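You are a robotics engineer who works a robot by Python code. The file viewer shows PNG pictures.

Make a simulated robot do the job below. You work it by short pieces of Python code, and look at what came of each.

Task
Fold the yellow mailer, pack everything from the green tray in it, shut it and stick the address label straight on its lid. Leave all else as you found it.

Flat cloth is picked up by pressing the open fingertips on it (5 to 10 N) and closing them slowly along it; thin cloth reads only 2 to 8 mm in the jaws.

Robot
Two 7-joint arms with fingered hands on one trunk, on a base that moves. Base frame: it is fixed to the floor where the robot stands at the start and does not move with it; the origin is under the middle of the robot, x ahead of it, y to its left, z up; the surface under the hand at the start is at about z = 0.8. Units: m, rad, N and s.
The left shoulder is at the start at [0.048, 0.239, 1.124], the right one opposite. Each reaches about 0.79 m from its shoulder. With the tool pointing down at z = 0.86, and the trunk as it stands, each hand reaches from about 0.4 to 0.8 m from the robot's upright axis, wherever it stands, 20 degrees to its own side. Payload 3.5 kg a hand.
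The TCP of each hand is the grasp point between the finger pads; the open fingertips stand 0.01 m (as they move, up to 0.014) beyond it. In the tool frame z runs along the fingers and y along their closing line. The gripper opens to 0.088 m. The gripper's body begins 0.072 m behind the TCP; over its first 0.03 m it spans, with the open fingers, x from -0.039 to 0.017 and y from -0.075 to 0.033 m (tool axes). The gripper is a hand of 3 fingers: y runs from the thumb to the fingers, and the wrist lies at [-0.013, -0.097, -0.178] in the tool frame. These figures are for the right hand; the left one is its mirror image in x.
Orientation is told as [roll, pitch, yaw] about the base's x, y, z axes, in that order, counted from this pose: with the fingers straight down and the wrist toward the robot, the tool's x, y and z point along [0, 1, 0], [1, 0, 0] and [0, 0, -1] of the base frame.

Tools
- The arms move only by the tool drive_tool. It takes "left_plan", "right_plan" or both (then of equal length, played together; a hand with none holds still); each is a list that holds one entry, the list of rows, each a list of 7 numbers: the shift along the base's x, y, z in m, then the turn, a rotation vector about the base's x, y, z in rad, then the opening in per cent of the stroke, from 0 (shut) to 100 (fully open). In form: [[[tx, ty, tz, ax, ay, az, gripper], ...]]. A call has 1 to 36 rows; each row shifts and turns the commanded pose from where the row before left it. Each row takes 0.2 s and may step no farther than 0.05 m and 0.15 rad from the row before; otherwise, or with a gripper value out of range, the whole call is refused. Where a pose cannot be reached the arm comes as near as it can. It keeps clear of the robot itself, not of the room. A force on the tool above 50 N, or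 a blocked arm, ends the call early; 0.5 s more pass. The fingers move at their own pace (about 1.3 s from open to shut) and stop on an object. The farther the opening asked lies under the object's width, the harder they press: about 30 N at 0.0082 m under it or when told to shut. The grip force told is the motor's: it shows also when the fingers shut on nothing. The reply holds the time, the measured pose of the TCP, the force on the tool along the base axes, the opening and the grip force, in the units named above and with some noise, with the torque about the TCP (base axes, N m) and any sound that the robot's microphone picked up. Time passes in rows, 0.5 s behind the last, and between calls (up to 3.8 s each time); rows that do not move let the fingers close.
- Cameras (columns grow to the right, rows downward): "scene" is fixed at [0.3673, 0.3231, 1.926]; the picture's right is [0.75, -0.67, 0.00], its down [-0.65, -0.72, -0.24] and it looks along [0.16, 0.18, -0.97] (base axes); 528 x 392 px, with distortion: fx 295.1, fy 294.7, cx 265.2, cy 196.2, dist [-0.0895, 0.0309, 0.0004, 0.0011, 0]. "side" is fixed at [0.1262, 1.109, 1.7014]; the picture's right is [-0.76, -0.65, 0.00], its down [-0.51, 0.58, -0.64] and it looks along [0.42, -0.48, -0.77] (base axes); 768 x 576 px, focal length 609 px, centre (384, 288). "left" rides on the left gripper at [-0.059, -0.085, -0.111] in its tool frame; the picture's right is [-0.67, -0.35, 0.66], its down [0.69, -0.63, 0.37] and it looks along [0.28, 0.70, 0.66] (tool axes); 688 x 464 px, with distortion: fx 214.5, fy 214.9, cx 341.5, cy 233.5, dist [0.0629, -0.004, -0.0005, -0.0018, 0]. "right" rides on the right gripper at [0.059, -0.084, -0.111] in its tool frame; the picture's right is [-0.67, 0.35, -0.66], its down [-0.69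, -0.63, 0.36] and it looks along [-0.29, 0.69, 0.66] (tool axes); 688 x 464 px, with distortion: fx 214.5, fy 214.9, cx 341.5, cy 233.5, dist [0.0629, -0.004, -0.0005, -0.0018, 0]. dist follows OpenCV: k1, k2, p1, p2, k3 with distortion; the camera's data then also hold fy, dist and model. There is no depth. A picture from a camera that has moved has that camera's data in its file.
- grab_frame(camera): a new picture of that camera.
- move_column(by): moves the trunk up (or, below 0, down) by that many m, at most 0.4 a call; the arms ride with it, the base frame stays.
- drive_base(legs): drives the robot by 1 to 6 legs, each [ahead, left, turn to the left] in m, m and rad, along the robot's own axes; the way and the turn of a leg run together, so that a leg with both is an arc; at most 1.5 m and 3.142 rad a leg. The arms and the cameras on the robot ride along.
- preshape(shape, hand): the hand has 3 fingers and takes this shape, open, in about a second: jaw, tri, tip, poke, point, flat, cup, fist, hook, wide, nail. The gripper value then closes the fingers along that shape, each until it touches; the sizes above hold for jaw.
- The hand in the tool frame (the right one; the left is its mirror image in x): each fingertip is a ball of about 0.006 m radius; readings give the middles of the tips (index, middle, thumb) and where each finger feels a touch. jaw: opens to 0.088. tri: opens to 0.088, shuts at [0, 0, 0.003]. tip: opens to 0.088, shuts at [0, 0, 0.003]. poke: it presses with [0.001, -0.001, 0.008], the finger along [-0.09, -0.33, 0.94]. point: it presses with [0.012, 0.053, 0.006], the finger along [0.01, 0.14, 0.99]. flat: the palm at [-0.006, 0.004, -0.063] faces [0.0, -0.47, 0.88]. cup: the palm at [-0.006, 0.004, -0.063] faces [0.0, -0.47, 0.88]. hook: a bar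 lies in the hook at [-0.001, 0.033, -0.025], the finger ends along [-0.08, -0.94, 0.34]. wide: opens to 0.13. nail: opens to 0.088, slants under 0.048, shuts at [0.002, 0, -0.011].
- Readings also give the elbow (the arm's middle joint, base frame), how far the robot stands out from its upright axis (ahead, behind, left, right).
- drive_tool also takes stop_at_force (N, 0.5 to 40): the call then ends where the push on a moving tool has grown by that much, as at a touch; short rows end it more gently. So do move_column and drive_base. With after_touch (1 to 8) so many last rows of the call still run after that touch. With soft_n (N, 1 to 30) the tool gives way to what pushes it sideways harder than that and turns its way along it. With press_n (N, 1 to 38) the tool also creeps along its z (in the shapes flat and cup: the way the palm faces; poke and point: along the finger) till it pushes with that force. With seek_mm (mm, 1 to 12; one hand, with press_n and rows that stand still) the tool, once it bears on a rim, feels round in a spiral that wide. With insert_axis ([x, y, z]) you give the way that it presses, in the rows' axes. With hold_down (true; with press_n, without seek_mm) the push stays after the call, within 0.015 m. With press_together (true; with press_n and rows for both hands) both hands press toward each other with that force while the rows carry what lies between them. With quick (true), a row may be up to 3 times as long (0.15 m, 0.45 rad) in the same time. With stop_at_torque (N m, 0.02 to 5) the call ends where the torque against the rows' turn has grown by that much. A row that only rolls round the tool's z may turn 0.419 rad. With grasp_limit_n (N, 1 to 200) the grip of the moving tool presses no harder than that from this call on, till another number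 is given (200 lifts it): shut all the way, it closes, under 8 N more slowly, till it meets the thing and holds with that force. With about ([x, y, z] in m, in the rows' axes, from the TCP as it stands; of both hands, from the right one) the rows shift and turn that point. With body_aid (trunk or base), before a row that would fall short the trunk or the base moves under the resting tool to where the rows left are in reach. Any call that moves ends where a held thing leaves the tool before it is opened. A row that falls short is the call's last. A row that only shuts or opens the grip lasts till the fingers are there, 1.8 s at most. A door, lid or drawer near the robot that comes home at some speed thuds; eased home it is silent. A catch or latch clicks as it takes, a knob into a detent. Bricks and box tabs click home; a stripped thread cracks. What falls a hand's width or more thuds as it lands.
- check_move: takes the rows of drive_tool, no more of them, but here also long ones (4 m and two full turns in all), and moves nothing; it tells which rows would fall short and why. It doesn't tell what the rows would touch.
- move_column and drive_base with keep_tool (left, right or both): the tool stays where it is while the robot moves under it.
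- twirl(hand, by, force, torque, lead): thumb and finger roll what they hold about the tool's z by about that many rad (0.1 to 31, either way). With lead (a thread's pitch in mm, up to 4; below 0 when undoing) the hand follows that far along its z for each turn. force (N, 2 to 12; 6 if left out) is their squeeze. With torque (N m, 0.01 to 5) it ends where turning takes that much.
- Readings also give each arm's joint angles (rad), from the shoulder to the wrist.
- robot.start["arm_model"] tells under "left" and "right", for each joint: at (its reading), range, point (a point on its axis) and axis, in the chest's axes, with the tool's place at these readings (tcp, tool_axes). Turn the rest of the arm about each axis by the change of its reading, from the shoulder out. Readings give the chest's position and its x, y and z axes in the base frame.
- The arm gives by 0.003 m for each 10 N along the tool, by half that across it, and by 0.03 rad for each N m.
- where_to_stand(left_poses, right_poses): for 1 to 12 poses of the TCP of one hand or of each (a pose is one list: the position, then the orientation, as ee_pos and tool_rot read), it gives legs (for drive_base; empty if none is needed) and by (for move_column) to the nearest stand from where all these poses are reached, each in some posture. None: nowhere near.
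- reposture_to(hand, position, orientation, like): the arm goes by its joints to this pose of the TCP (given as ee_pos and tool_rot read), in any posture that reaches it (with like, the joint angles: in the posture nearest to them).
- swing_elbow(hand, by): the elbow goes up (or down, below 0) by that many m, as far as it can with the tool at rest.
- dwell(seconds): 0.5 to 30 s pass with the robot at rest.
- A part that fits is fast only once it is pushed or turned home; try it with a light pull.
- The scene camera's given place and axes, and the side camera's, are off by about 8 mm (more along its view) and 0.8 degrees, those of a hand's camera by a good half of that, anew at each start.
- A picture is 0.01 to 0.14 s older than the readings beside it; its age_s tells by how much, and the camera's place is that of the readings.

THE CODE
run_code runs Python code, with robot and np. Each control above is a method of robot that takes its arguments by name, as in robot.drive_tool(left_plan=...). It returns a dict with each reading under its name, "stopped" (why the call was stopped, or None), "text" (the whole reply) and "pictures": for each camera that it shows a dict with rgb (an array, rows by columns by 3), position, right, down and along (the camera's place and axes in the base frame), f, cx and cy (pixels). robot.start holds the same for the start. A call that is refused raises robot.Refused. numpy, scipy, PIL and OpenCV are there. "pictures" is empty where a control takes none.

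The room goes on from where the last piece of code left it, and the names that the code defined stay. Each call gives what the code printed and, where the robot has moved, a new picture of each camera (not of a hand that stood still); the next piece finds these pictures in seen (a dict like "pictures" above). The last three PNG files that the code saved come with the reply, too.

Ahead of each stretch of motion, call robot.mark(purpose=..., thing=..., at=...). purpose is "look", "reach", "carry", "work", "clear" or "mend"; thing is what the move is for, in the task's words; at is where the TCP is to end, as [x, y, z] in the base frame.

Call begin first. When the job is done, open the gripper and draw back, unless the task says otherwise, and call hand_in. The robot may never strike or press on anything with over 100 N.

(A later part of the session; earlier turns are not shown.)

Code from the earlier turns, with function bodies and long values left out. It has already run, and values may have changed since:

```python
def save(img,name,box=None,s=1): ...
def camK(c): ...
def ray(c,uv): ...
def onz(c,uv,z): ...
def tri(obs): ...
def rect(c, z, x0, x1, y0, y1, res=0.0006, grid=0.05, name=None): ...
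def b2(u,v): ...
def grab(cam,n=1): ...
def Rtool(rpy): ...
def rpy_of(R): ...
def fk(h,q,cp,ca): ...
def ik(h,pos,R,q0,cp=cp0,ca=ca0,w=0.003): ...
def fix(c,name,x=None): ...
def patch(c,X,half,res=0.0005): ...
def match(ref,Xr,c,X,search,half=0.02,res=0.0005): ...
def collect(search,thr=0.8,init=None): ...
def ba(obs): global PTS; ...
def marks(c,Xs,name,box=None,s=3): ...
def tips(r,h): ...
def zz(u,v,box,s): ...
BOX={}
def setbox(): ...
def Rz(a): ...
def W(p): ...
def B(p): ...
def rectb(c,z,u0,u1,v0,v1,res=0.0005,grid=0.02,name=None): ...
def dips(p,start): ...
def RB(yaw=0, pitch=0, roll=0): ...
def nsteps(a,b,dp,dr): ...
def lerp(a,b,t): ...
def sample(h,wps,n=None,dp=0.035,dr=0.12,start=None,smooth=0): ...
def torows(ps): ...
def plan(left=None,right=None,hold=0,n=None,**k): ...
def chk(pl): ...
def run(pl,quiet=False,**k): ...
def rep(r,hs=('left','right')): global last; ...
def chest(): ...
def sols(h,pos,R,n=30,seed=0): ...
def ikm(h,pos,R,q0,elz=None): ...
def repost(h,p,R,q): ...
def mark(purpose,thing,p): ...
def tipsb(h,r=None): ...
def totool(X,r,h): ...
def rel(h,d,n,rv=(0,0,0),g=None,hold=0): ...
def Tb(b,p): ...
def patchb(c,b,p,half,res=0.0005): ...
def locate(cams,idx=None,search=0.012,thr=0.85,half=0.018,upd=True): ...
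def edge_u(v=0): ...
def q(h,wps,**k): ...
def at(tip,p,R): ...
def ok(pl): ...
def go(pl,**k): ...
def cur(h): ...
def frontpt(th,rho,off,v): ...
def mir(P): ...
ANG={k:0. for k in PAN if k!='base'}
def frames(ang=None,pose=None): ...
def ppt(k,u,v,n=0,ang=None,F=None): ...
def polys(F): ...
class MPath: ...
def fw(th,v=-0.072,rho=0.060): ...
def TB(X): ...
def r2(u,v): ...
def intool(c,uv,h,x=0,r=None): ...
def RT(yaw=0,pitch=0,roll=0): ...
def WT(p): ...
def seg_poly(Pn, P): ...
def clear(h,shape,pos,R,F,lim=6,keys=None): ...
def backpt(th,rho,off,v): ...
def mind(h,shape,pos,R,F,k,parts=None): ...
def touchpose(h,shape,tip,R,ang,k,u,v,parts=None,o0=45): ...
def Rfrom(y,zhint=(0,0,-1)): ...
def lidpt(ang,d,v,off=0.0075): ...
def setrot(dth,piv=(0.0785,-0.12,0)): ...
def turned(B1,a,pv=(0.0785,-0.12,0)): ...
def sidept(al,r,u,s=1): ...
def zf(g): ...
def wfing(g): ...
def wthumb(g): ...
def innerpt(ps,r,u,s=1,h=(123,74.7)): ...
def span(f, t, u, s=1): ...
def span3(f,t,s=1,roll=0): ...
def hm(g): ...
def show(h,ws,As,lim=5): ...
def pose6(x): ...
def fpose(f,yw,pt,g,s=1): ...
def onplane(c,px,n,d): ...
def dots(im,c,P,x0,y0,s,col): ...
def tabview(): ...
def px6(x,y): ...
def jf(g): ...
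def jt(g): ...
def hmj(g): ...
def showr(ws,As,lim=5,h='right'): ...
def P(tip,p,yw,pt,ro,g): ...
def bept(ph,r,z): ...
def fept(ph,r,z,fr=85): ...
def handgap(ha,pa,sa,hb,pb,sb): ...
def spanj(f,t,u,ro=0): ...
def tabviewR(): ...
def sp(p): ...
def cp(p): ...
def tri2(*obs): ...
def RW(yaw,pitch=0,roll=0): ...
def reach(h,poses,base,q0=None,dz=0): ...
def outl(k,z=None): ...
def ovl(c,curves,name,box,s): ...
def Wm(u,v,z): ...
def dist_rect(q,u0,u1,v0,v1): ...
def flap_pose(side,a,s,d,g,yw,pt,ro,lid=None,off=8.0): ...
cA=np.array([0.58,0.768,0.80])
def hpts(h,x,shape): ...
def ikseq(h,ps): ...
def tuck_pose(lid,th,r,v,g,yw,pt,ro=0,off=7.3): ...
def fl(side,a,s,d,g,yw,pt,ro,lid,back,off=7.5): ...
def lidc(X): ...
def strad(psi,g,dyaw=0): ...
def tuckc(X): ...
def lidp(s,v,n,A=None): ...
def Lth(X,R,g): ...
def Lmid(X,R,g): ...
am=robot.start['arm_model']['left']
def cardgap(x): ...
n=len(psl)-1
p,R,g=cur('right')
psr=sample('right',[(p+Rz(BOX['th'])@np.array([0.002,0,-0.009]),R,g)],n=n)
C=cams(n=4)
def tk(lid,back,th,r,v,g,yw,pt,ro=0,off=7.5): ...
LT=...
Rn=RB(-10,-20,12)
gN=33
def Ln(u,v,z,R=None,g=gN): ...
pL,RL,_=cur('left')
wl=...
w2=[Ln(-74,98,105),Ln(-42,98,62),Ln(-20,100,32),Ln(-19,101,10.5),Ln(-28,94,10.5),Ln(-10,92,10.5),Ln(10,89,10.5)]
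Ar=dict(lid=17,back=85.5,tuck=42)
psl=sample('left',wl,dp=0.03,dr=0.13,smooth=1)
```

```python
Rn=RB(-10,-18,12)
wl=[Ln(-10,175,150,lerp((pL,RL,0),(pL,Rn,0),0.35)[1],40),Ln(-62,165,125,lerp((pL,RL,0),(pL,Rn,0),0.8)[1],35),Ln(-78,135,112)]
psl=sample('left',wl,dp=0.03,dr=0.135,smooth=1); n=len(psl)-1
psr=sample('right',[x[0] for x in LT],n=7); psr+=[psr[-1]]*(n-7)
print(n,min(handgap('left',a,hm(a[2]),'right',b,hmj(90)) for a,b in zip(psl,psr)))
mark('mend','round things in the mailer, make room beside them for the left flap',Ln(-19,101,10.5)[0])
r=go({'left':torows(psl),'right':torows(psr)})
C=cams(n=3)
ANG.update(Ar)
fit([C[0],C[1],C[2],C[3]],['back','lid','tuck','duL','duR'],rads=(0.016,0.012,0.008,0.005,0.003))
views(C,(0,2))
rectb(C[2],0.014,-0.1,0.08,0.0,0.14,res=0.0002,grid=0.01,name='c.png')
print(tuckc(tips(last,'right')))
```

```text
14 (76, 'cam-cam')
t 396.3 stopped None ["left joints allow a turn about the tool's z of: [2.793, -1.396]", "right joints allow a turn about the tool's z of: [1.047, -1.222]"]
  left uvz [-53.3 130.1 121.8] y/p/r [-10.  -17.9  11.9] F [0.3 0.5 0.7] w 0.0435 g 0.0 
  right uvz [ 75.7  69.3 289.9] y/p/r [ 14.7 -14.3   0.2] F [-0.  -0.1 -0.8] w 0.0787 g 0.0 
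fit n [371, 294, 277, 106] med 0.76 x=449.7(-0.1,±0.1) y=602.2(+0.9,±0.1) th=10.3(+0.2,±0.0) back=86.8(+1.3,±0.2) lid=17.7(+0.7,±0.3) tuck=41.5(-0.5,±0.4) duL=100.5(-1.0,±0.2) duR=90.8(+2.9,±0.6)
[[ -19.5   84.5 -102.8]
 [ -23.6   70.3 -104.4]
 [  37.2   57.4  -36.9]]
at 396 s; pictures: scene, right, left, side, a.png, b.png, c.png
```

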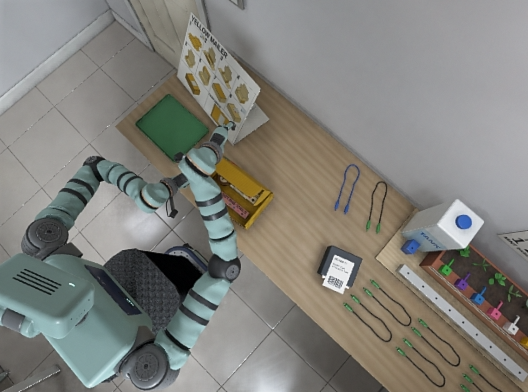

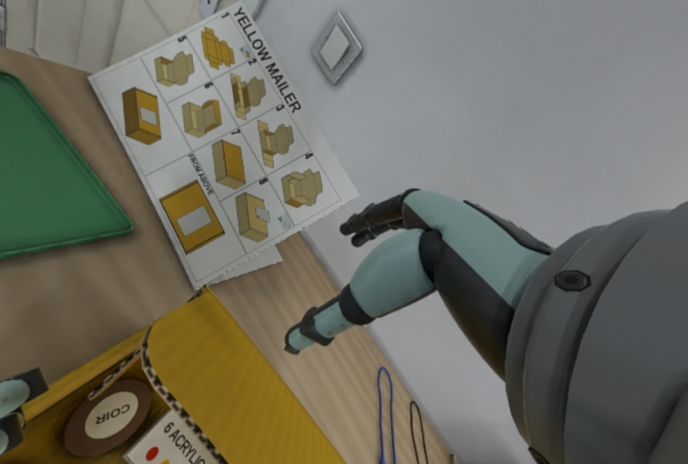

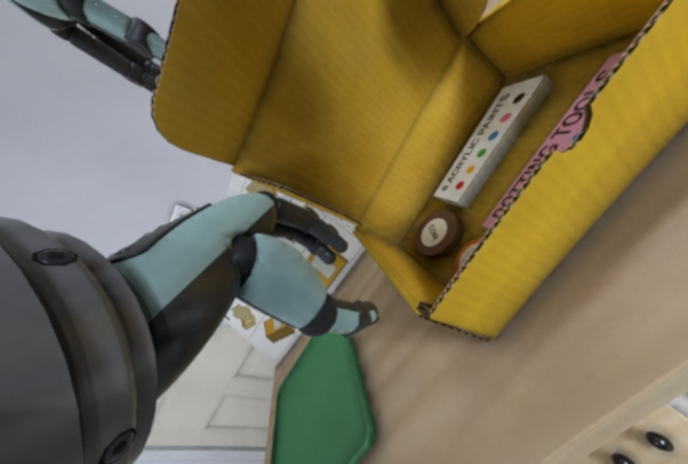

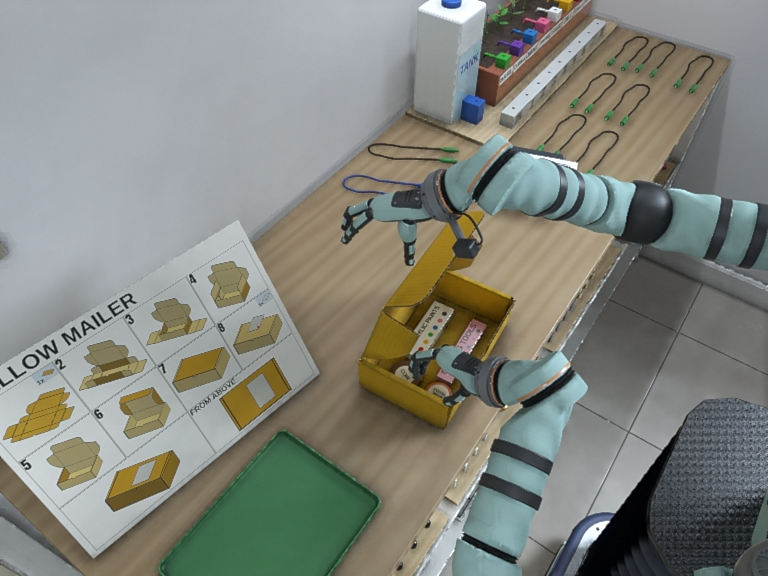

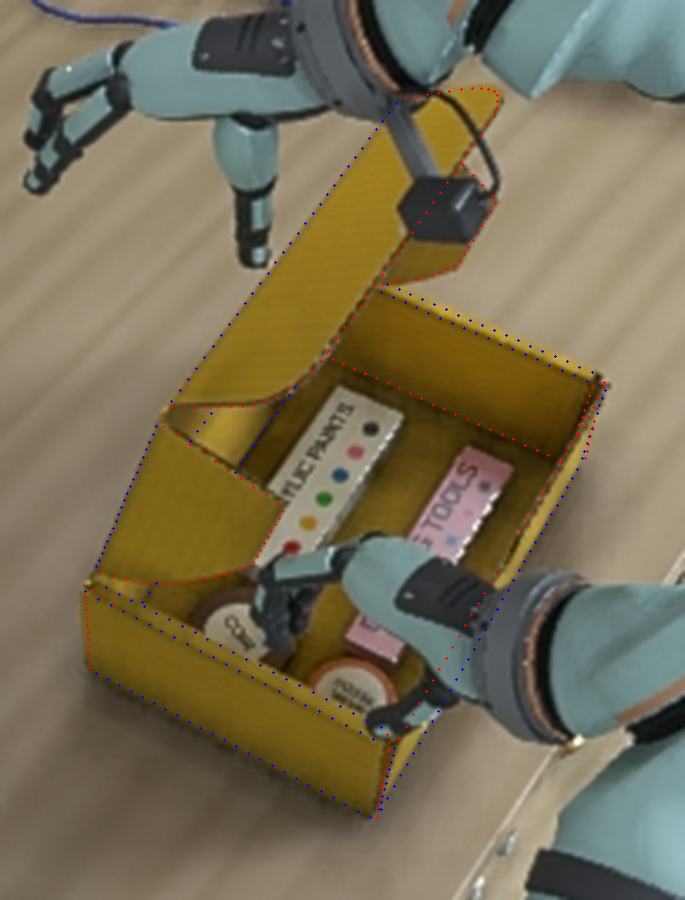

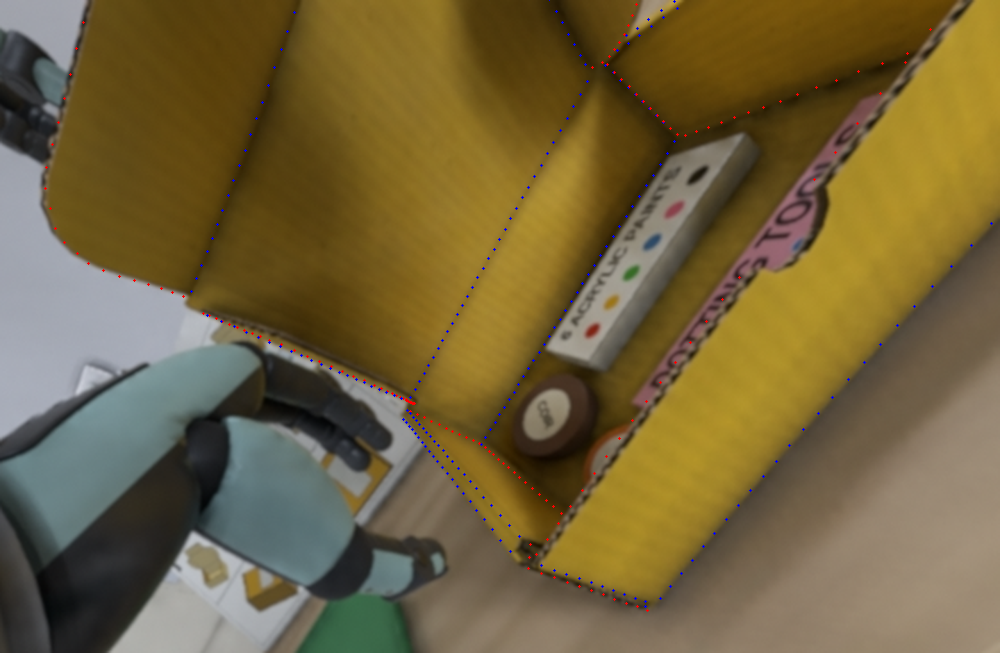

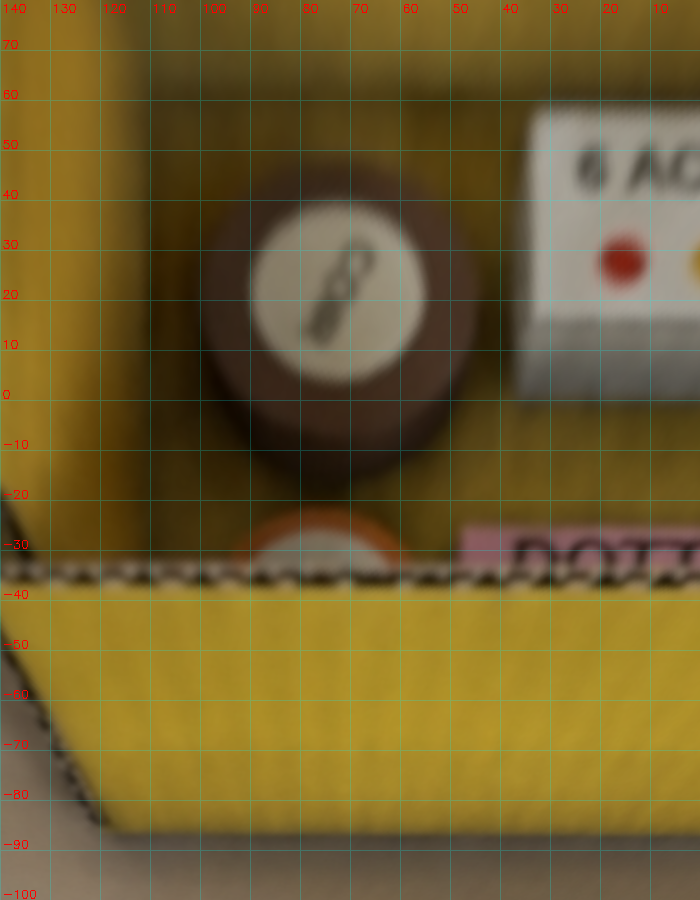

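```python
def simpush(path,objs,rt=6.8):
    O={k:np.array(v[:2],float) for k,v in objs.items()}
    for a,b in zip(path,path[1:]):
        for t in np.linspace(0,1,60):
            x=np.array(a)*(1-t)+np.array(b)*t
            for k in O:
                d=O[k]-x; L=np.linalg.norm(d); m=objs[k][2]+rt
                if L<m: O[k]=x+d/L*m
    return {k:v.round(1).tolist() for k,v in O.items()}
path=[(-18,99),(-27,93),(-12,95),(0,91),(4,88)]
for dv in (0,-2): print(simpush(path,dict(coir=(21.5,74.5+dv,27.5),basil=(-43,77.5+dv,22))))
w2=[Ln(-76,98,106),Ln(-44,95,64),Ln(-22,97,34),Ln(-18,99,22)]
w3=[Ln(*x,10.5) for x in path]
ps=sample('left',w2,dp=0.022,smooth=1)
show('left',ps+w3,[{}]*30,9)
```

```text
{'coir': [31.4, 67.3], 'basil': [-47.8, 73.1]}
{'coir': [29.9, 65.6], 'basil': [-46.5, 71.8]}
[-53. 129. 122.] [-10. -18.  12.] 33 []
[-52. 110. 119.] [-10. -18.  12.] 33 []
[-48.  95. 112.] [-10. -18.  12.] 33 []
[-38.  90.  99.] [-10. -18.  12.] 33 []
[-26.  89.  83.] [-10. -18.  12.] 33 ['mid1-duL 8+', 'mid2-duL 8+']
[-14.  89.  67.] [-10. -18.  12.] 33 ['mid1-duL 9+']
[-3. 90. 50.] [-10. -18.  12.] 33 ['palm2-duL 5+']
[ 7. 92. 33.] [-10. -18.  12.] 33 ['thenar-iL 8-', 'th-iL 9-', 'palm2-duL 4+']
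[ 7. 92. 21.] [-10. -18.  12.] 33 ['thenar-iL 7-', 'th-base 1+', 'th-iL 8-', 'th-table 4', 'palm2-duL 8+']
[-2. 86. 21.] [-10. -18.  12.] 33 ['th-base 1+', 'th-table 4']
[13. 88. 21.] [-10. -18.  12.] 33 ['th-base 1+', 'th-table 4']
[25. 84. 21.] [-10. -18.  12.] 33 ['th-base 1+', 'th-table 4', 'cam-front 6-']
[29. 81. 21.] [-10. -18.  12.] 33 ['th-base 1+', 'th-table 4', 'cam-front 3-']
at 396 s; pictures: none, as the robot has not moved
```

```python
Rn2=RB(-10,-17,6)
w3=[Ln(-18,99,10.8),Ln(-27,93,10.8),Ln(-12,95,11,RB(-10,-17.5,9)),Ln(0,91,11,Rn2),Ln(3.5,88,11,Rn2)]
show('left',w3,[{}]*5,10)
r=go({'left':torows(ps)})
if not r['stopped']:
    r=go(plan(left=w3,dp=0.006,dr=0.05),stop_at_force=4)
print(tipsb('left'))
C=cams(n=2)
fit([C[0],C[1],C[2],C[3]],['back','lid','tuck','duL','duR'],rads=(0.008,0.005,0.003))
save(C[2]['rgb'],'a.png',box=(160,100,560,420),s=2.5)
rectb(C[0],0.015,-0.1,0.08,0.0,0.14,res=0.0002,grid=0.01,name='b.png');rectb(C[3],0.015,-0.1,0.08,0.0,0.14,res=0.0002,grid=0.01,name='c.png');
```

```text
[ 7. 92. 21.] [-10. -18.  12.] 33 ['thenar-iL 8-', 'th-base 1+', 'th-iL 8-', 'th-table 5', 'palm2-duL 8+']
[-2. 86. 21.] [-10. -18.  12.] 33 ['th-base 1+', 'th-table 5']
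[13. 89. 22.] [-10. -18.   9.] 33 ['thenar-iL 9-', 'th-base 1+', 'th-table 5', 'palm2-duL 4+']
[25. 85. 21.] [-10. -17.   6.] 33 ['th-base 1+', 'th-table 5', 'palm2-duL 0+']
[28. 82. 21.] [-10. -17.   6.] 33 ['th-base 1+', 'th-table 5', 'palm2-duL 2+', 'cam-front 9-']
t 398.2 stopped None ["left joints allow a turn about the tool's z of: [2.269, -1.571]"]
  left uvz [ 5.8 89.9 34. ] y/p/r [-10.2 -17.9  12. ] F [-0.5 -0.1  0.7] w 0.0433 g 0.0 
t 400.3 stopped stopped in row 8 (left hand): the force on the tool changed by as much as was asked; the commanded pose now lies on the row's line, as far along as the tool got ["left joints allow a turn about the tool's z of: [5.061, -1.745]", "stopped in row 8 (left hand): the force on the tool changed by as much as was asked; the commanded pose now lies on the row's line, as far along as the tool got"]
  left uvz [ 5.3 89.4 23. ] y/p/r [-10.  -17.2   9.8] F [ 0.2 -0.3  3.2] w 0.0427 g 0.0 [('left_touch', [None, None, [-0.0045, -0.0306, 0.0098]])]
[[ 31.3  79.5  27.3]
 [ 33.7  92.6  31. ]
 [-19.3  95.6  12.9]]
fit n [380, 289, 97, 115] med 0.76 x=449.5(-0.2,±0.2) y=602.5(+0.2,±0.1) th=10.5(+0.2,±0.1) back=86.6(-0.2,±0.2) lid=18.0(+0.3,±0.3) tuck=40.8(-0.7,±0.3) duL=101.1(+0.6,±0.2) duR=90.0(-0.9,±0.6)
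at 400 s; pictures: scene, left, side, a.png, b.png, c.png
```

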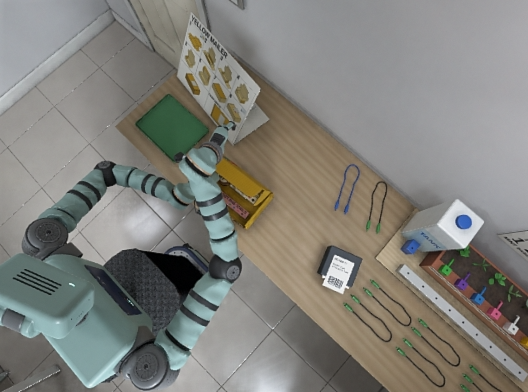

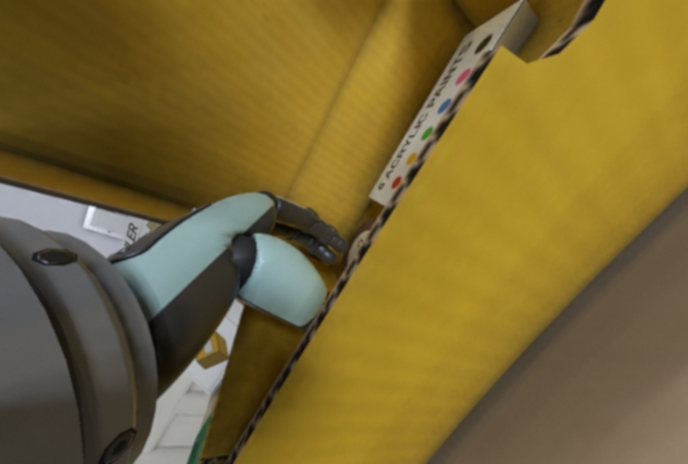

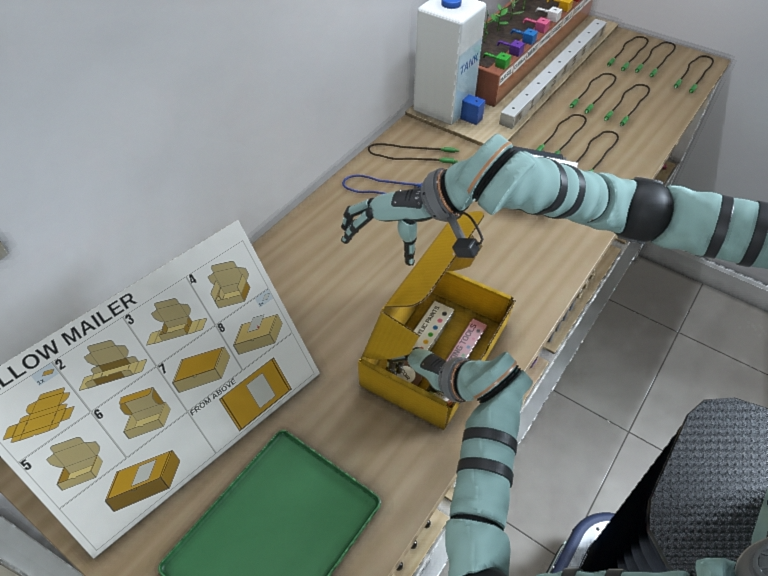

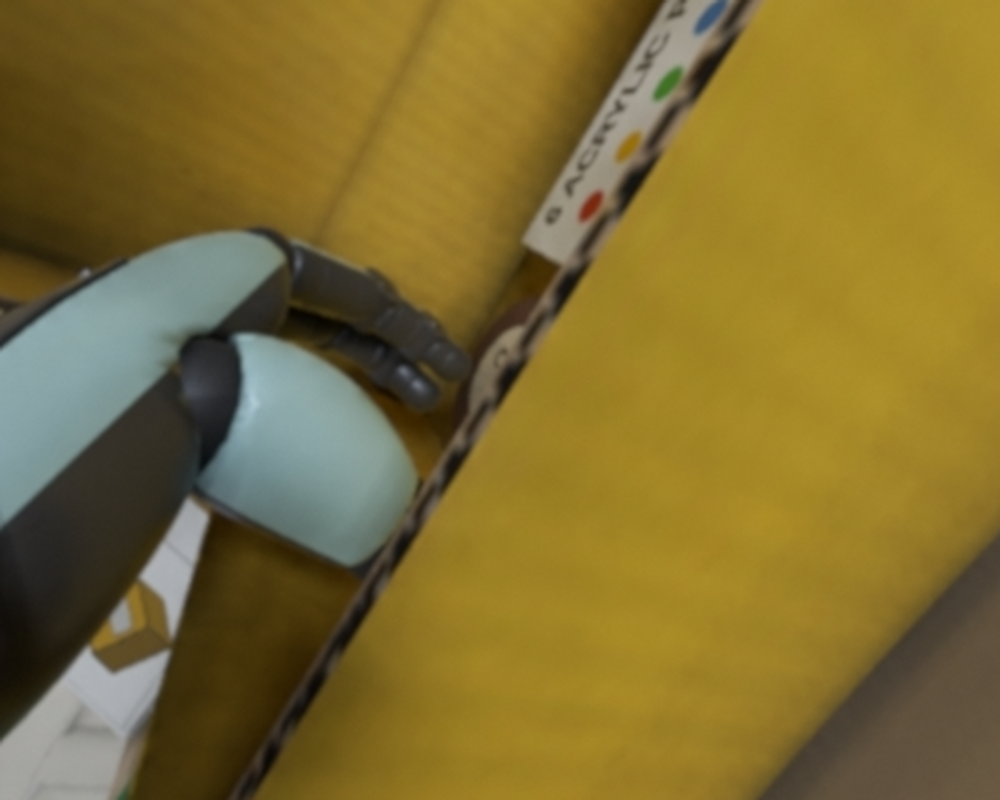

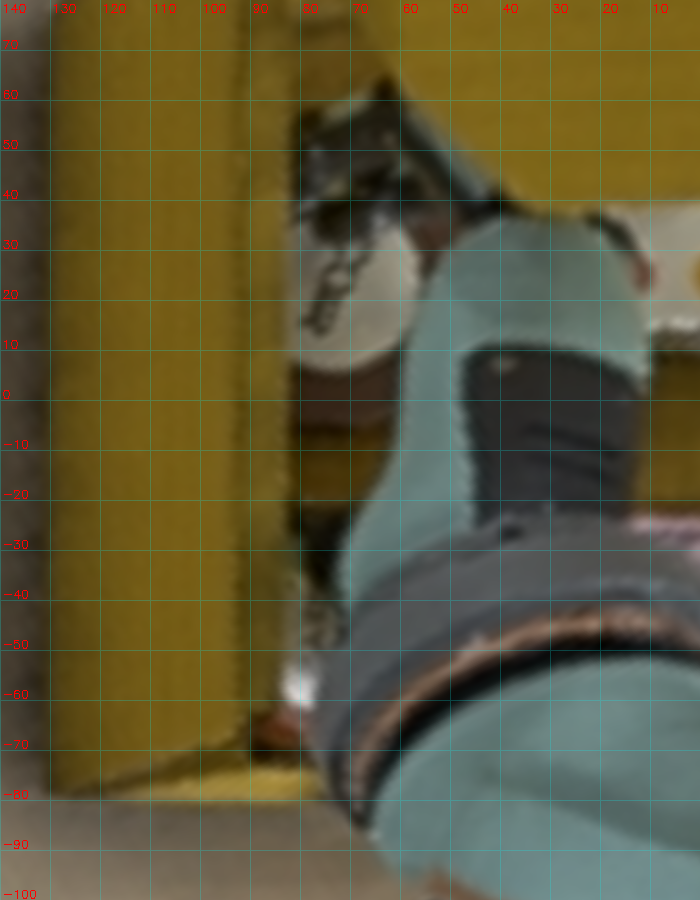

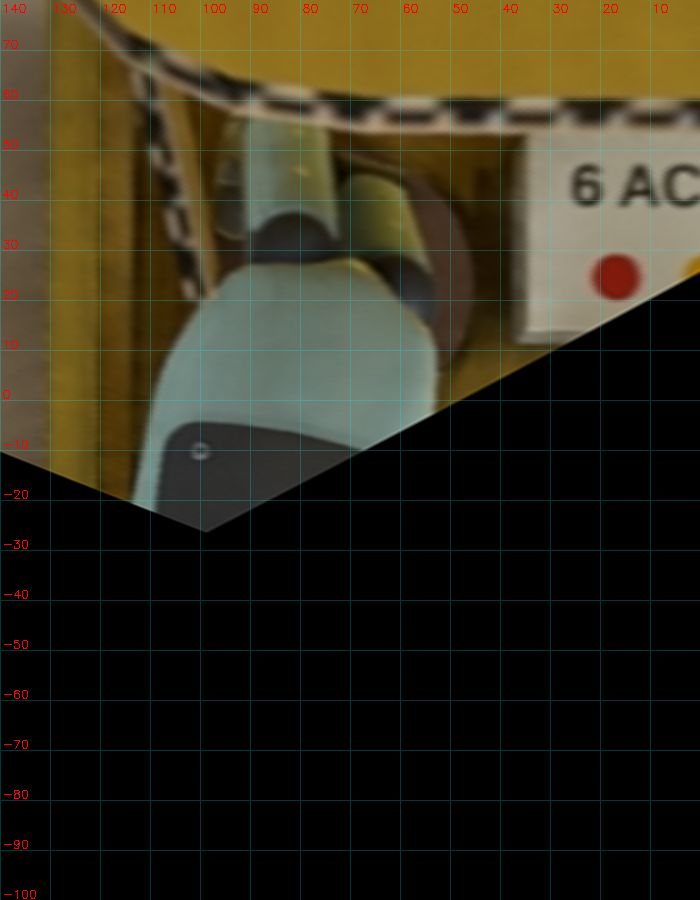

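```python
w3=[Ln(-14,95.5,14,RB(-10,-17,10)),Ln(0,91,14,RB(-10,-17,9)),Ln(3.5,88,14,RB(-10,-17,9))]
show('left',w3,[{}]*5,10)
r=go(plan(left=w3,dp=0.006,dr=0.05),stop_at_force=4)
print(tipsb('left'))
C=cams(n=2)
fit([C[0],C[1],C[2],C[3]],['back','lid','tuck','duL','duR'],rads=(0.008,0.005,0.003))
rectb(C[0],0.015,-0.1,0.08,0.0,0.14,res=0.0002,grid=0.01,name='b.png');rectb(C[3],0.015,-0.1,0.08,0.0,0.14,res=0.0002,grid=0.01,name='c.png');
```

```text
[11. 89. 24.] [-10. -17.  10.] 33 ['thenar-iL 10-', 'th-base 4+', 'th-table 8', 'palm2-duL 5+']
[25. 85. 24.] [-10. -17.   9.] 33 ['th-base 4+', 'th-table 8', 'palm2-duL 4+']
[28. 82. 24.] [-10. -17.   9.] 33 ['th-base 4+', 'th-table 8', 'palm2-duL 5+', 'cam-front 9-']
t 401.8 stopped None ["left joints allow a turn about the tool's z of: [2.793, -1.745]"]
  left uvz [31.  83.8 22.5] y/p/r [-10.  -17.    8.6] F [-0.  -0.6  0.3] w 0.0437 g 0.1 
[[57.  73.9 26.8]
 [59.4 87.2 30.2]
 [ 4.9 89.3 12.3]]
fit n [379, 284, 94, 107] med 0.72 x=450.8(+1.3,±0.2) y=603.1(+0.6,±0.1) th=10.4(-0.1,±0.1) back=88.0(+1.5,±0.3) lid=16.4(-1.6,±0.3) tuck=40.6(-0.2,±0.3) duL=100.0(-1.1,±0.3) duR=90.1(+0.2,±0.6)
at 402 s; pictures: scene, left, side, b.png, c.png
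```

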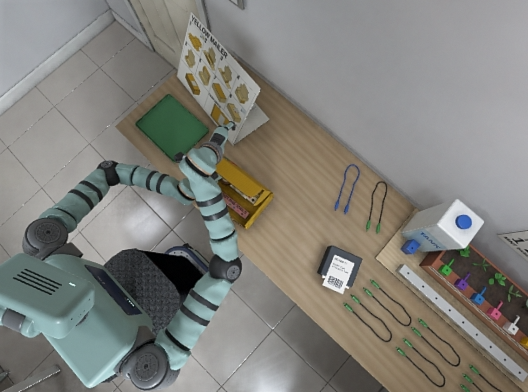

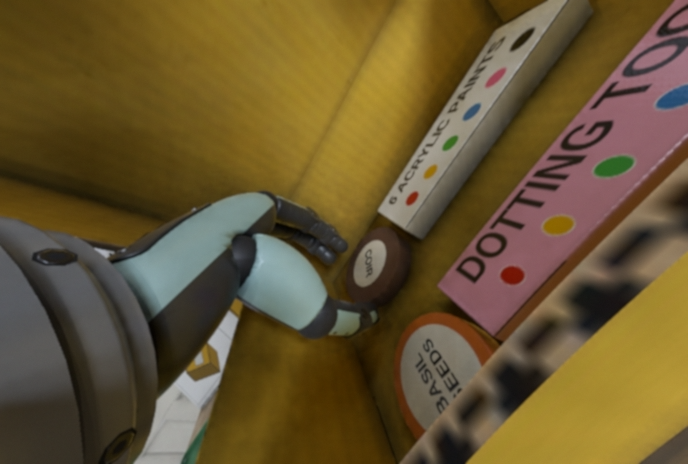

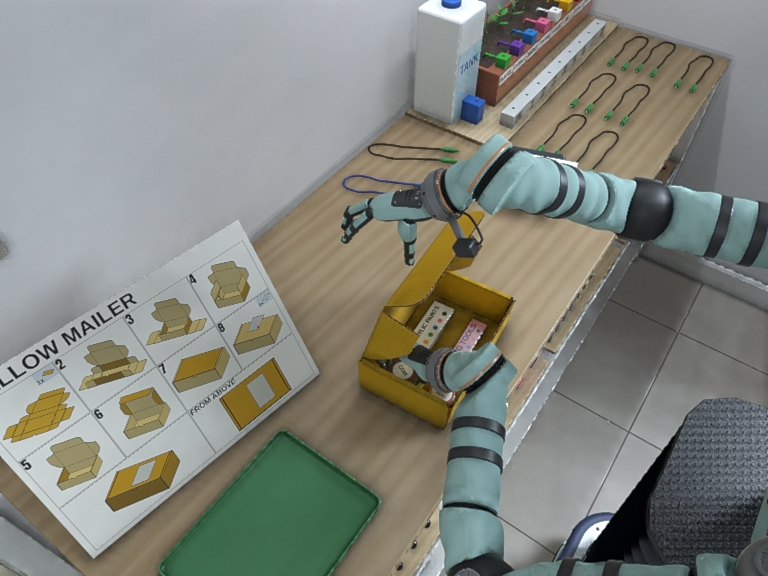

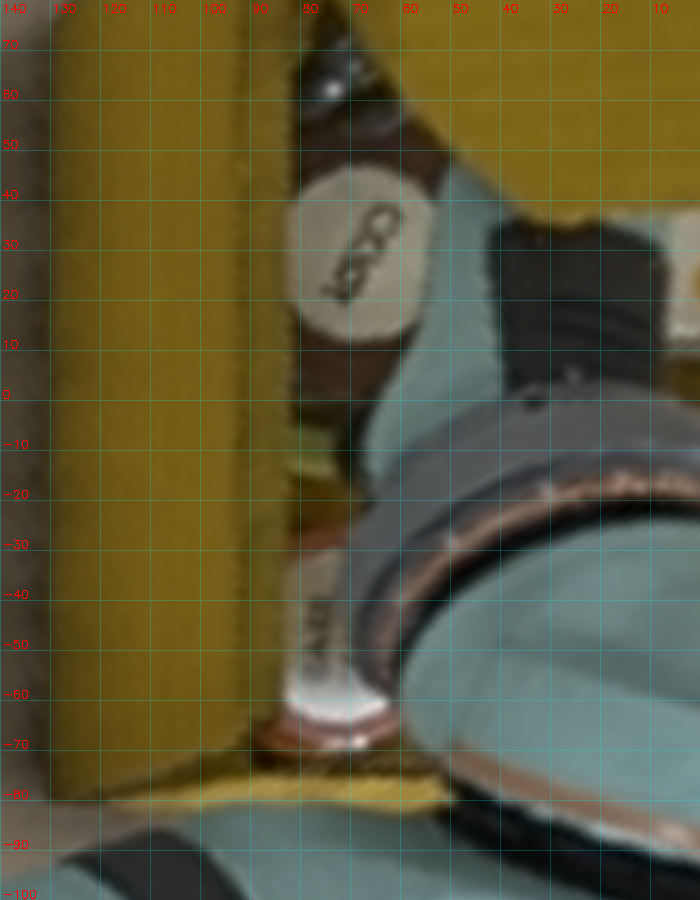

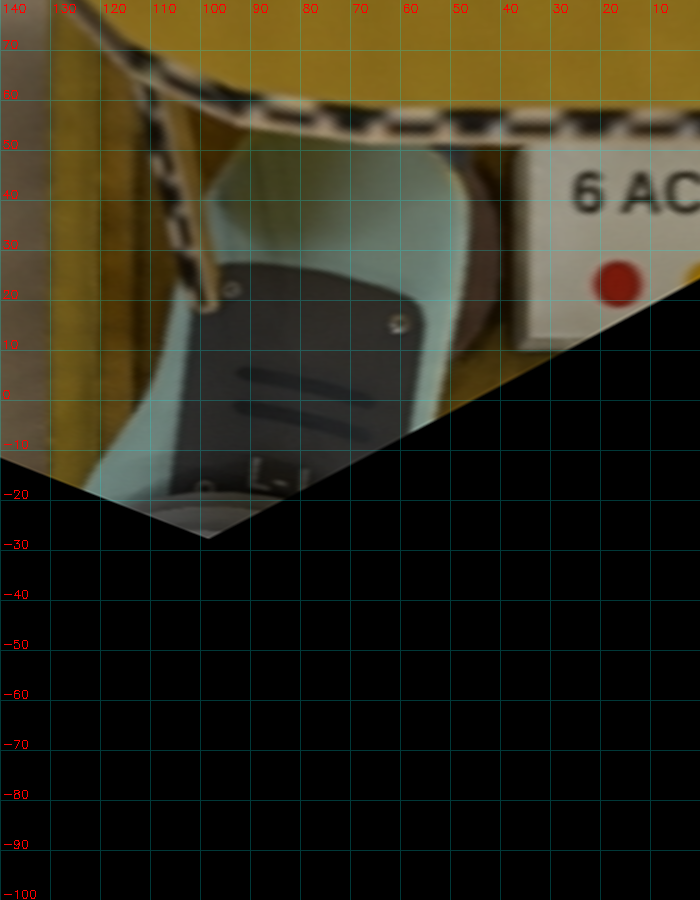

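```python
print((B(cA)*1000).round(),(TB(BOX['c'])*1000).round())
ch=np.array(last['chest position']); ax=np.array(last['chest axes']); sh=ch+np.array(am['point'][1])@ax
def search(shift=0):
    c0=BOX['c'].copy(); BOX['c']=c0-shift/1000*Rz(BOX['th'])[:,0]
    FA=frames(ANG); res=[]
    for vs in (60,85,102):
     for yw in (-40,-25,-10,5):
      for pt in (-15,0,12):
        for ro in (-70,-55,-40,-25):
          for g_ in (8,22,40):
            Rk=RB(yw,pt,ro); hg=6+0.65*g_
            pos=W(ppt('back',78.5+40,vs,-9))-Rk@np.array([0,-hg,3])/1000
            dw=np.linalg.norm(pos+Rk@np.array([0.013,-0.097,-0.178])-sh)
            if dw>0.618: continue
            cg=cardgap((pos,Rk,g_))
            if cg<18: continue
            cl=clear('left',hm(g_),pos,Rk,FA,0,keys=['back','lid','oL','sL'])
            if [c for c in cl if not c.startswith('th-back')]: continue
            res.append((vs,yw,pt,ro,g_,cg,round(float(dw),3),cl))
    BOX['c']=c0; return res
for s_ in (0,35):
    print('shift',s_)
    for r_ in sorted(search(s_),key=lambda r:-r[5])[:14]: print(r_)
```

```text
[157. 139.   0.] [-34.  68.   0.]
shift 0
(85, -40, 0, -25, 22, 57, 0.614, [])
(60, -40, -15, -40, 40, 50, 0.614, [])
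(102, -40, 0, -25, 22, 49, 0.612, [])
(102, -40, -15, -40, 22, 42, 0.602, ['th-back -0-'])
(85, -40, -15, -40, 40, 38, 0.612, [])
(102, -40, -15, -40, 40, 36, 0.611, [])
(102, -25, 0, -40, 22, 33, 0.603, [])
(85, -25, 0, -40, 40, 28, 0.615, [])
(102, -25, 0, -40, 40, 25, 0.614, [])
(102, -10, 12, -40, 22, 25, 0.604, [])
(102, -25, -15, -55, 40, 19, 0.593, [])
(102, -10, 0, -40, 40, 19, 0.579, [])
shift 35
(85, -40, 0, -25, 22, 85, 0.58, [])
(102, -40, 0, -25, 22, 79, 0.578, [])
(60, -40, -15, -40, 40, 77, 0.58, [])
(102, -40, 12, -25, 8, 75, 0.604, [])
(102, -40, 0, -25, 40, 74, 0.588, [])
(102, -40, -15, -40, 22, 72, 0.569, ['th-back -0-'])
(85, -40, -15, -40, 40, 69, 0.578, [])
(85, -40, 0, -40, 22, 66, 0.608, [])
(102, -40, 0, -40, 8, 66, 0.6, [])
(102, -40, -15, -40, 40, 65, 0.578, [])
(102, -25, 0, -40, 22, 63, 0.569, [])
(85, -40, 0, -40, 40, 62, 0.617, [])
(85, -25, 12, -40, 8, 62, 0.598, [])
(102, -40, 0, -40, 22, 61, 0.607, [])
at 402 s; pictures: none, as the robot has not moved
```

```python
Rs=RB(-38,-6,-32); gS=27
def Ls(u,v,z,R=None,g=None): return Ln(u,v,z,Rs if R is None else R,gS if g is None else g)
bw=ppt('back',78.5+40,80,-11)*1000; print(bw.round(1))
wl=[Ln(-8,92,26,RB(-10,-17,10)),Ln(-42,92,64),Ln(-74,96,106),Ln(-68,150,112,RB(-14,-15,2)),Ls(10,180,105,RB(-28,-10,-18),30),Ls(85,150,72),Ls(101,118,52),Ls(99,90,43),Ls(*bw)]
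psl=sample('left',wl,dp=0.026,dr=0.12,smooth=1)
T1,_=tk(17,87.5,41,54,62,92,15,-14,off=13)
for x in psl: print((B(x[0])*1000).round(),clear('left',hm(x[2]),x[0],x[1],frames(ANG),9),cardgap(x),handgap('left',x,hm(x[2]),'right',T1,hmj(90)))
print(ikseq('left',psl)); print(ok({'left':torows(psl)}))
```

```text
[90.9 80.  41.3]
[29. 83. 22.] ['th-base 2+', 'th-table 6', 'palm2-duL 4+', 'cam-front 7-'] 108 (106, 'flange-th')
[13. 85. 41.] ['palm2-duL 5+'] 128 (101, 'flange-th')
[-3. 86. 59.] ['palm2-duL 8+'] 150 (99, 'flange-th')
[-19.  86.  78.] [] 171 (90, 'palm2-th')
[-35.  87.  97.] [] 192 (78, 'palm2-th')
[-45.  95. 112.] ['mid1-duL 9+'] 206 (72, 'palm2-th')
[-47. 114. 119.] ['mid1-duL 8-', 'mid2-duL 9-'] 208 (76, 'palm2-th')
[-40. 135. 120.] [] 201 (84, 'palm-th')
[-27. 148. 119.] [] 188 (90, 'palm-th')
[ -8. 156. 117.] [] 171 (97, 'palm-th')
[ 11. 163. 114.] [] 154 (109, 'palm-th')
[ 31. 166. 110.] [] 135 (121, 'palm-idx2')
[ 51. 162. 102.] [] 113 (121, 'palm-idx2')
[ 72. 153.  92.] [] 89 (125, 'cam-th')
[ 91. 143.  82.] [] 67 (126, 'cam-th')
[107. 129.  71.] [] 46 (125, 'cam-idx2')
[116. 110.  60.] ['th-back 8-', 'th-beL 8-', 'th-oL 8+'] 36 (116, 'cam-idx2')
[117.  89.  52.] ['th-back 9-'] 38 (107, 'cam-th')
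[111.  68.  45.] ['thenar-back 1-', 'thenar-lid 1-', 'thenar-beL 5+', 'thenar-duL 1+', 'thenar-oL 8+', 'thenar-sL 7-', 'thenar-iL 7-', 'th-back 2-', 'th-lid 5-', 'th-duL 7+', 'cam-lid 9+', 'cam-duL 3-'] 49 (94, 'cam-th')
('0/0.8 0/0.7 0/0.6 0/0.6 0/0.5 0/0.4 0/0.4 0/0.3 0/0.4 0/0.5 0/0.6 0/0.8 0/1.0 0/1.1 0/1.0 0/0.7 0/0.6 0/0.5 0/0.5', array([ 1.21,  0.28, -0.05,  0.58,  1.51, -1.35, -0.04]))
True
at 402 s; pictures: scene, side
```

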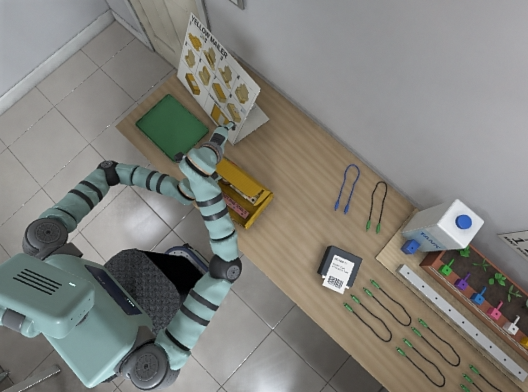

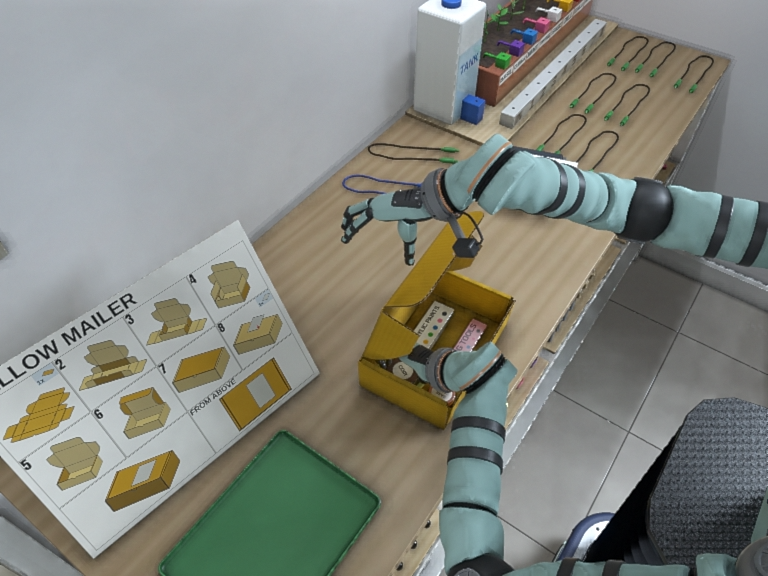

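```python
Rs=RB(-38,-4,-35)
bw=ppt('back',78.5+40,92,-12)*1000
wl=[Ln(-8,91,26,RB(-10,-17,11)),Ln(-43,91,64),Ln(-77,96,106),Ln(-70,152,112,RB(-14,-15,2)),Ls(10,182,105,RB(-28,-10,-18),30),Ls(85,152,72),Ls(103,122,52),Ls(99,102,43),Ls(*bw)]
psl=sample('left',wl,dp=0.026,dr=0.12,smooth=1); n=len(psl)-1
T1,_=tk(17,87.5,41,55,68,92,15,-14,off=13)
for x in psl[-5:]: print((B(x[0])*1000).round(),clear('left',hm(x[2]),x[0],x[1],frames(ANG),12),cardgap(x))
for l in (30,45,60,75): print(l,clear('left',hm(gS),psl[-1][0],Rs,frames(dict(ANG,lid=l,tuck=90)),14,keys=['lid','duL','tuck']))
psr=[cur('right')]*(n-5)+sample('right',[T1],n=5)
print(ikseq('left',psl[-4:]))
mark('reach','rear wall of the yellow mailer (left hand as a back stop) and its tuck flap',psl[-1][0])
r=go({'left':torows(psl),'right':torows(psr)})
C=cams(n=3)
fit([C[0],C[1],C[2],C[3]],['back','lid','tuck','duL','duR'],rads=(0.008,0.005,0.003))
views(C,(0,2)); print(tuckc(tips(last,'right')),tipsb('left'))
```

```text
[ 81. 150.  87.] [] 78
[100. 138.  76.] [] 53
[114. 122.  64.] ['th-back 11-', 'th-beL 11-', 'th-oL 9-'] 34
[117. 101.  53.] ['th-back 9-', 'th-beL 10+', 'th-oL 11+'] 33
[112.  80.  45.] ['thenar-back 4-', 'thenar-lid 7-', 'thenar-beL 5-', 'thenar-duL 7-', 'thenar-oL 5+', 'thenar-sL 9-', 'thenar-iL 9+', 'th-back 3-', 'th-lid 8-', 'th-beL 8+', 'th-duL 10-', 'th-oL 10+'] 38
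30 ['thenar-lid 7-', 'thenar-duL 8-', 'th-lid 8-', 'th-duL 11-']
45 ['thenar-lid 7-', 'thenar-duL 9-', 'th-lid 8-', 'th-duL 12-']
60 ['thenar-lid 7-', 'thenar-duL 9-', 'th-lid 8-', 'th-duL 12-']
75 ['thenar-lid 7-', 'thenar-duL 10-', 'th-lid 8-', 'th-duL 12-']
('0/0.8 0/0.4 1/0.2 0/0.3', array([ 1.33,  0.26,  0.27,  0.31,  1.34, -1.42, -0.17]))
t 405.7 stopped None ["left joints allow a turn about the tool's z of: [0.0, -1.222]", "right joints allow a turn about the tool's z of: [1.047, -1.396]"]
  left uvz [112.6  78.1  44.7] y/p/r [-37.9  -4.  -35.1] F [0.5 0.2 0.1] w 0.0348 g 0.1 
  right uvz [ 47.6  80.  279. ] y/p/r [ 15.  -14.   -0.1] F [ 0.   0.  -0.6] w 0.0817 g 0.3 
fit n [376, 341, 59, 248] med 0.73 x=451.6(+0.7,±0.1) y=602.2(-0.8,±0.1) th=10.4(+0.1,±0.1) back=89.3(+1.3,±0.2) lid=14.1(-2.4,±0.2) tuck=43.1(+2.5,±0.4) duL=101.9(+1.9,±0.2) duR=91.0(+0.9,±0.7)
[[ -4.3  96.8 -77. ]
 [ -7.2  83.2 -79.9]
 [ 56.   69.  -12.4]] [[128.2  60.   46.8]
 [136.   69.4  38.6]
 [ 90.8  92.6  41.2]]
at 406 s; pictures: scene, right, left, side, a.png, b.png
```

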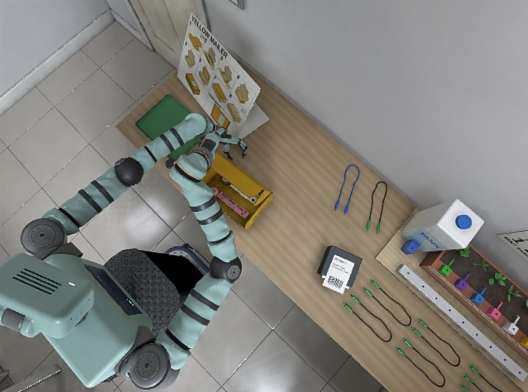

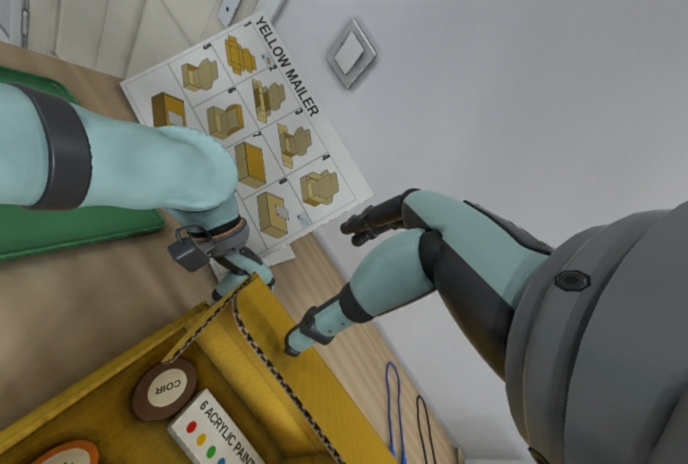

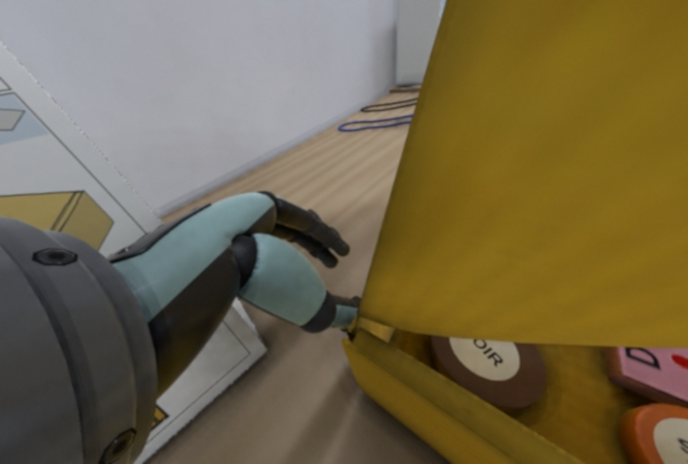

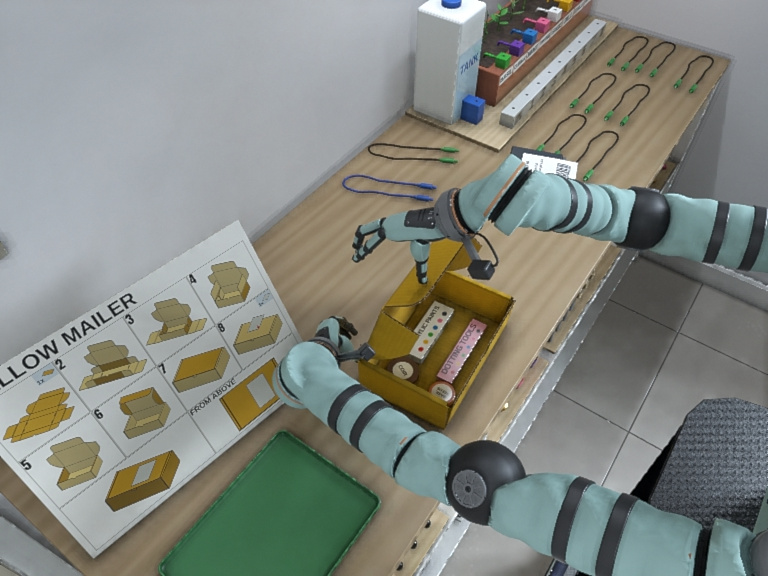

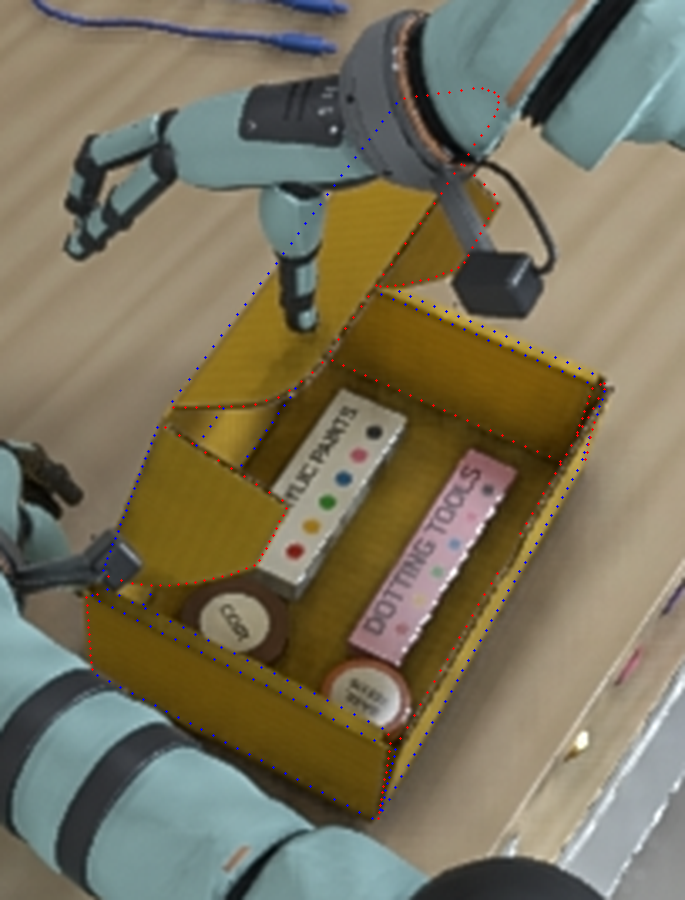

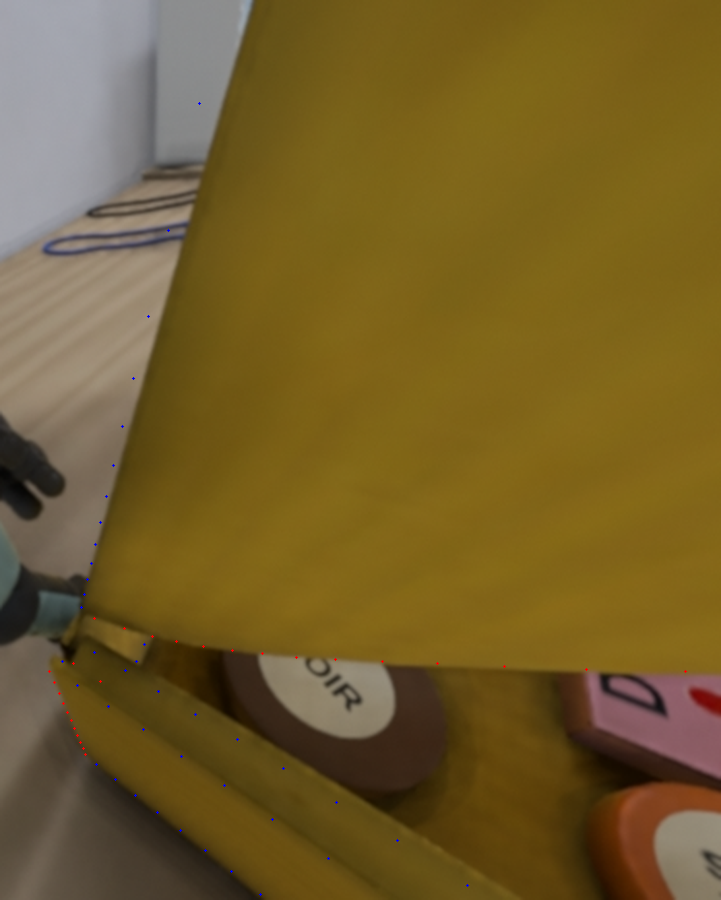

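```python
BK=87.5
def tkk(ph,th,pt,yw,du=0,off=7.5,r0=56,g=92):
    r_=r0-0.113*((ph+BK+th)-146.5+(pt+14))
    x,A=tk(ph,BK,th,r_,68,g,yw,pt,off=off)
    return (x[0]+du/1000*Rz(BOX['th'])[:,0],x[1],x[2]),A,r_
seq=[(16,43,-14,15,0,8),(25,54,-15,15,0,7),(31,66,-16,14,0,6),(33,80,-17,13,1,5),(36,92,-18,12,3,5),(44,97,-20,11,5,5),(52,99,-21,10,6,5)]
LT=[tkk(*s) for s in seq]
showr([x[0] for x in LT],[x[1] for x in LT],12); print([round(x[2]) for x in LT])
print([handgap('left',cur('left'),hm(27),'right',x[0],hmj(92)) for x in LT]); print(ikseq('right',[x[0] for x in LT]))
print(np.round(last['left_elbow'],3),(B(last['left_elbow'])*1000).round(),(B(last['right_elbow'])*1000).round())
pl=plan(right=[x[0] for x in LT],dp=0.009); print(len(pl['right']),ok(pl))
```

```text
[ 46.  80. 276.] [ 15. -14.   0.] 92 ['th-tuck -0-']
[ 14.  79. 251.] [ 15. -15.   0.] 92 ['th-tuck -1-']
[ -2.  79. 227.] [ 14. -16.   0.] 92 ['th-tuck -2-']
[ -2.  78. 211.] [ 13. -17.   0.] 92 ['th-tuck -4-']
[ -1.  77. 196.] [ 12. -18.   0.] 92 ['th-tuck -5-']
[ -9.  76. 176.] [ 11. -20.   0.] 92 ['th-tuck -7-']
[-17.  75. 157.] [ 10. -21.   0.] 92 ['th-tuck -8-']
[56, 54, 52, 50, 49, 47, 46]
[(102, 'cam-th'), (75, 'cam-idx2'), (59, 'cam-idx2'), (51, 'cam-idx2'), (44, 'cam-idx2'), (38, 'cam-idx2'), (38, 'cam-idx2')]
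('0/0.7 0/0.8 0/0.9 0/0.9 0/0.8 0/0.8 0/0.8', array([ 1.33,  0.36, -1.01,  1.73,  0.81, -1.74,  1.71]))
[0.213 0.833 1.036] [-192.  271.  236.] [-218. -177.  285.]
17 True
at 406 s; pictures: scene, side
```

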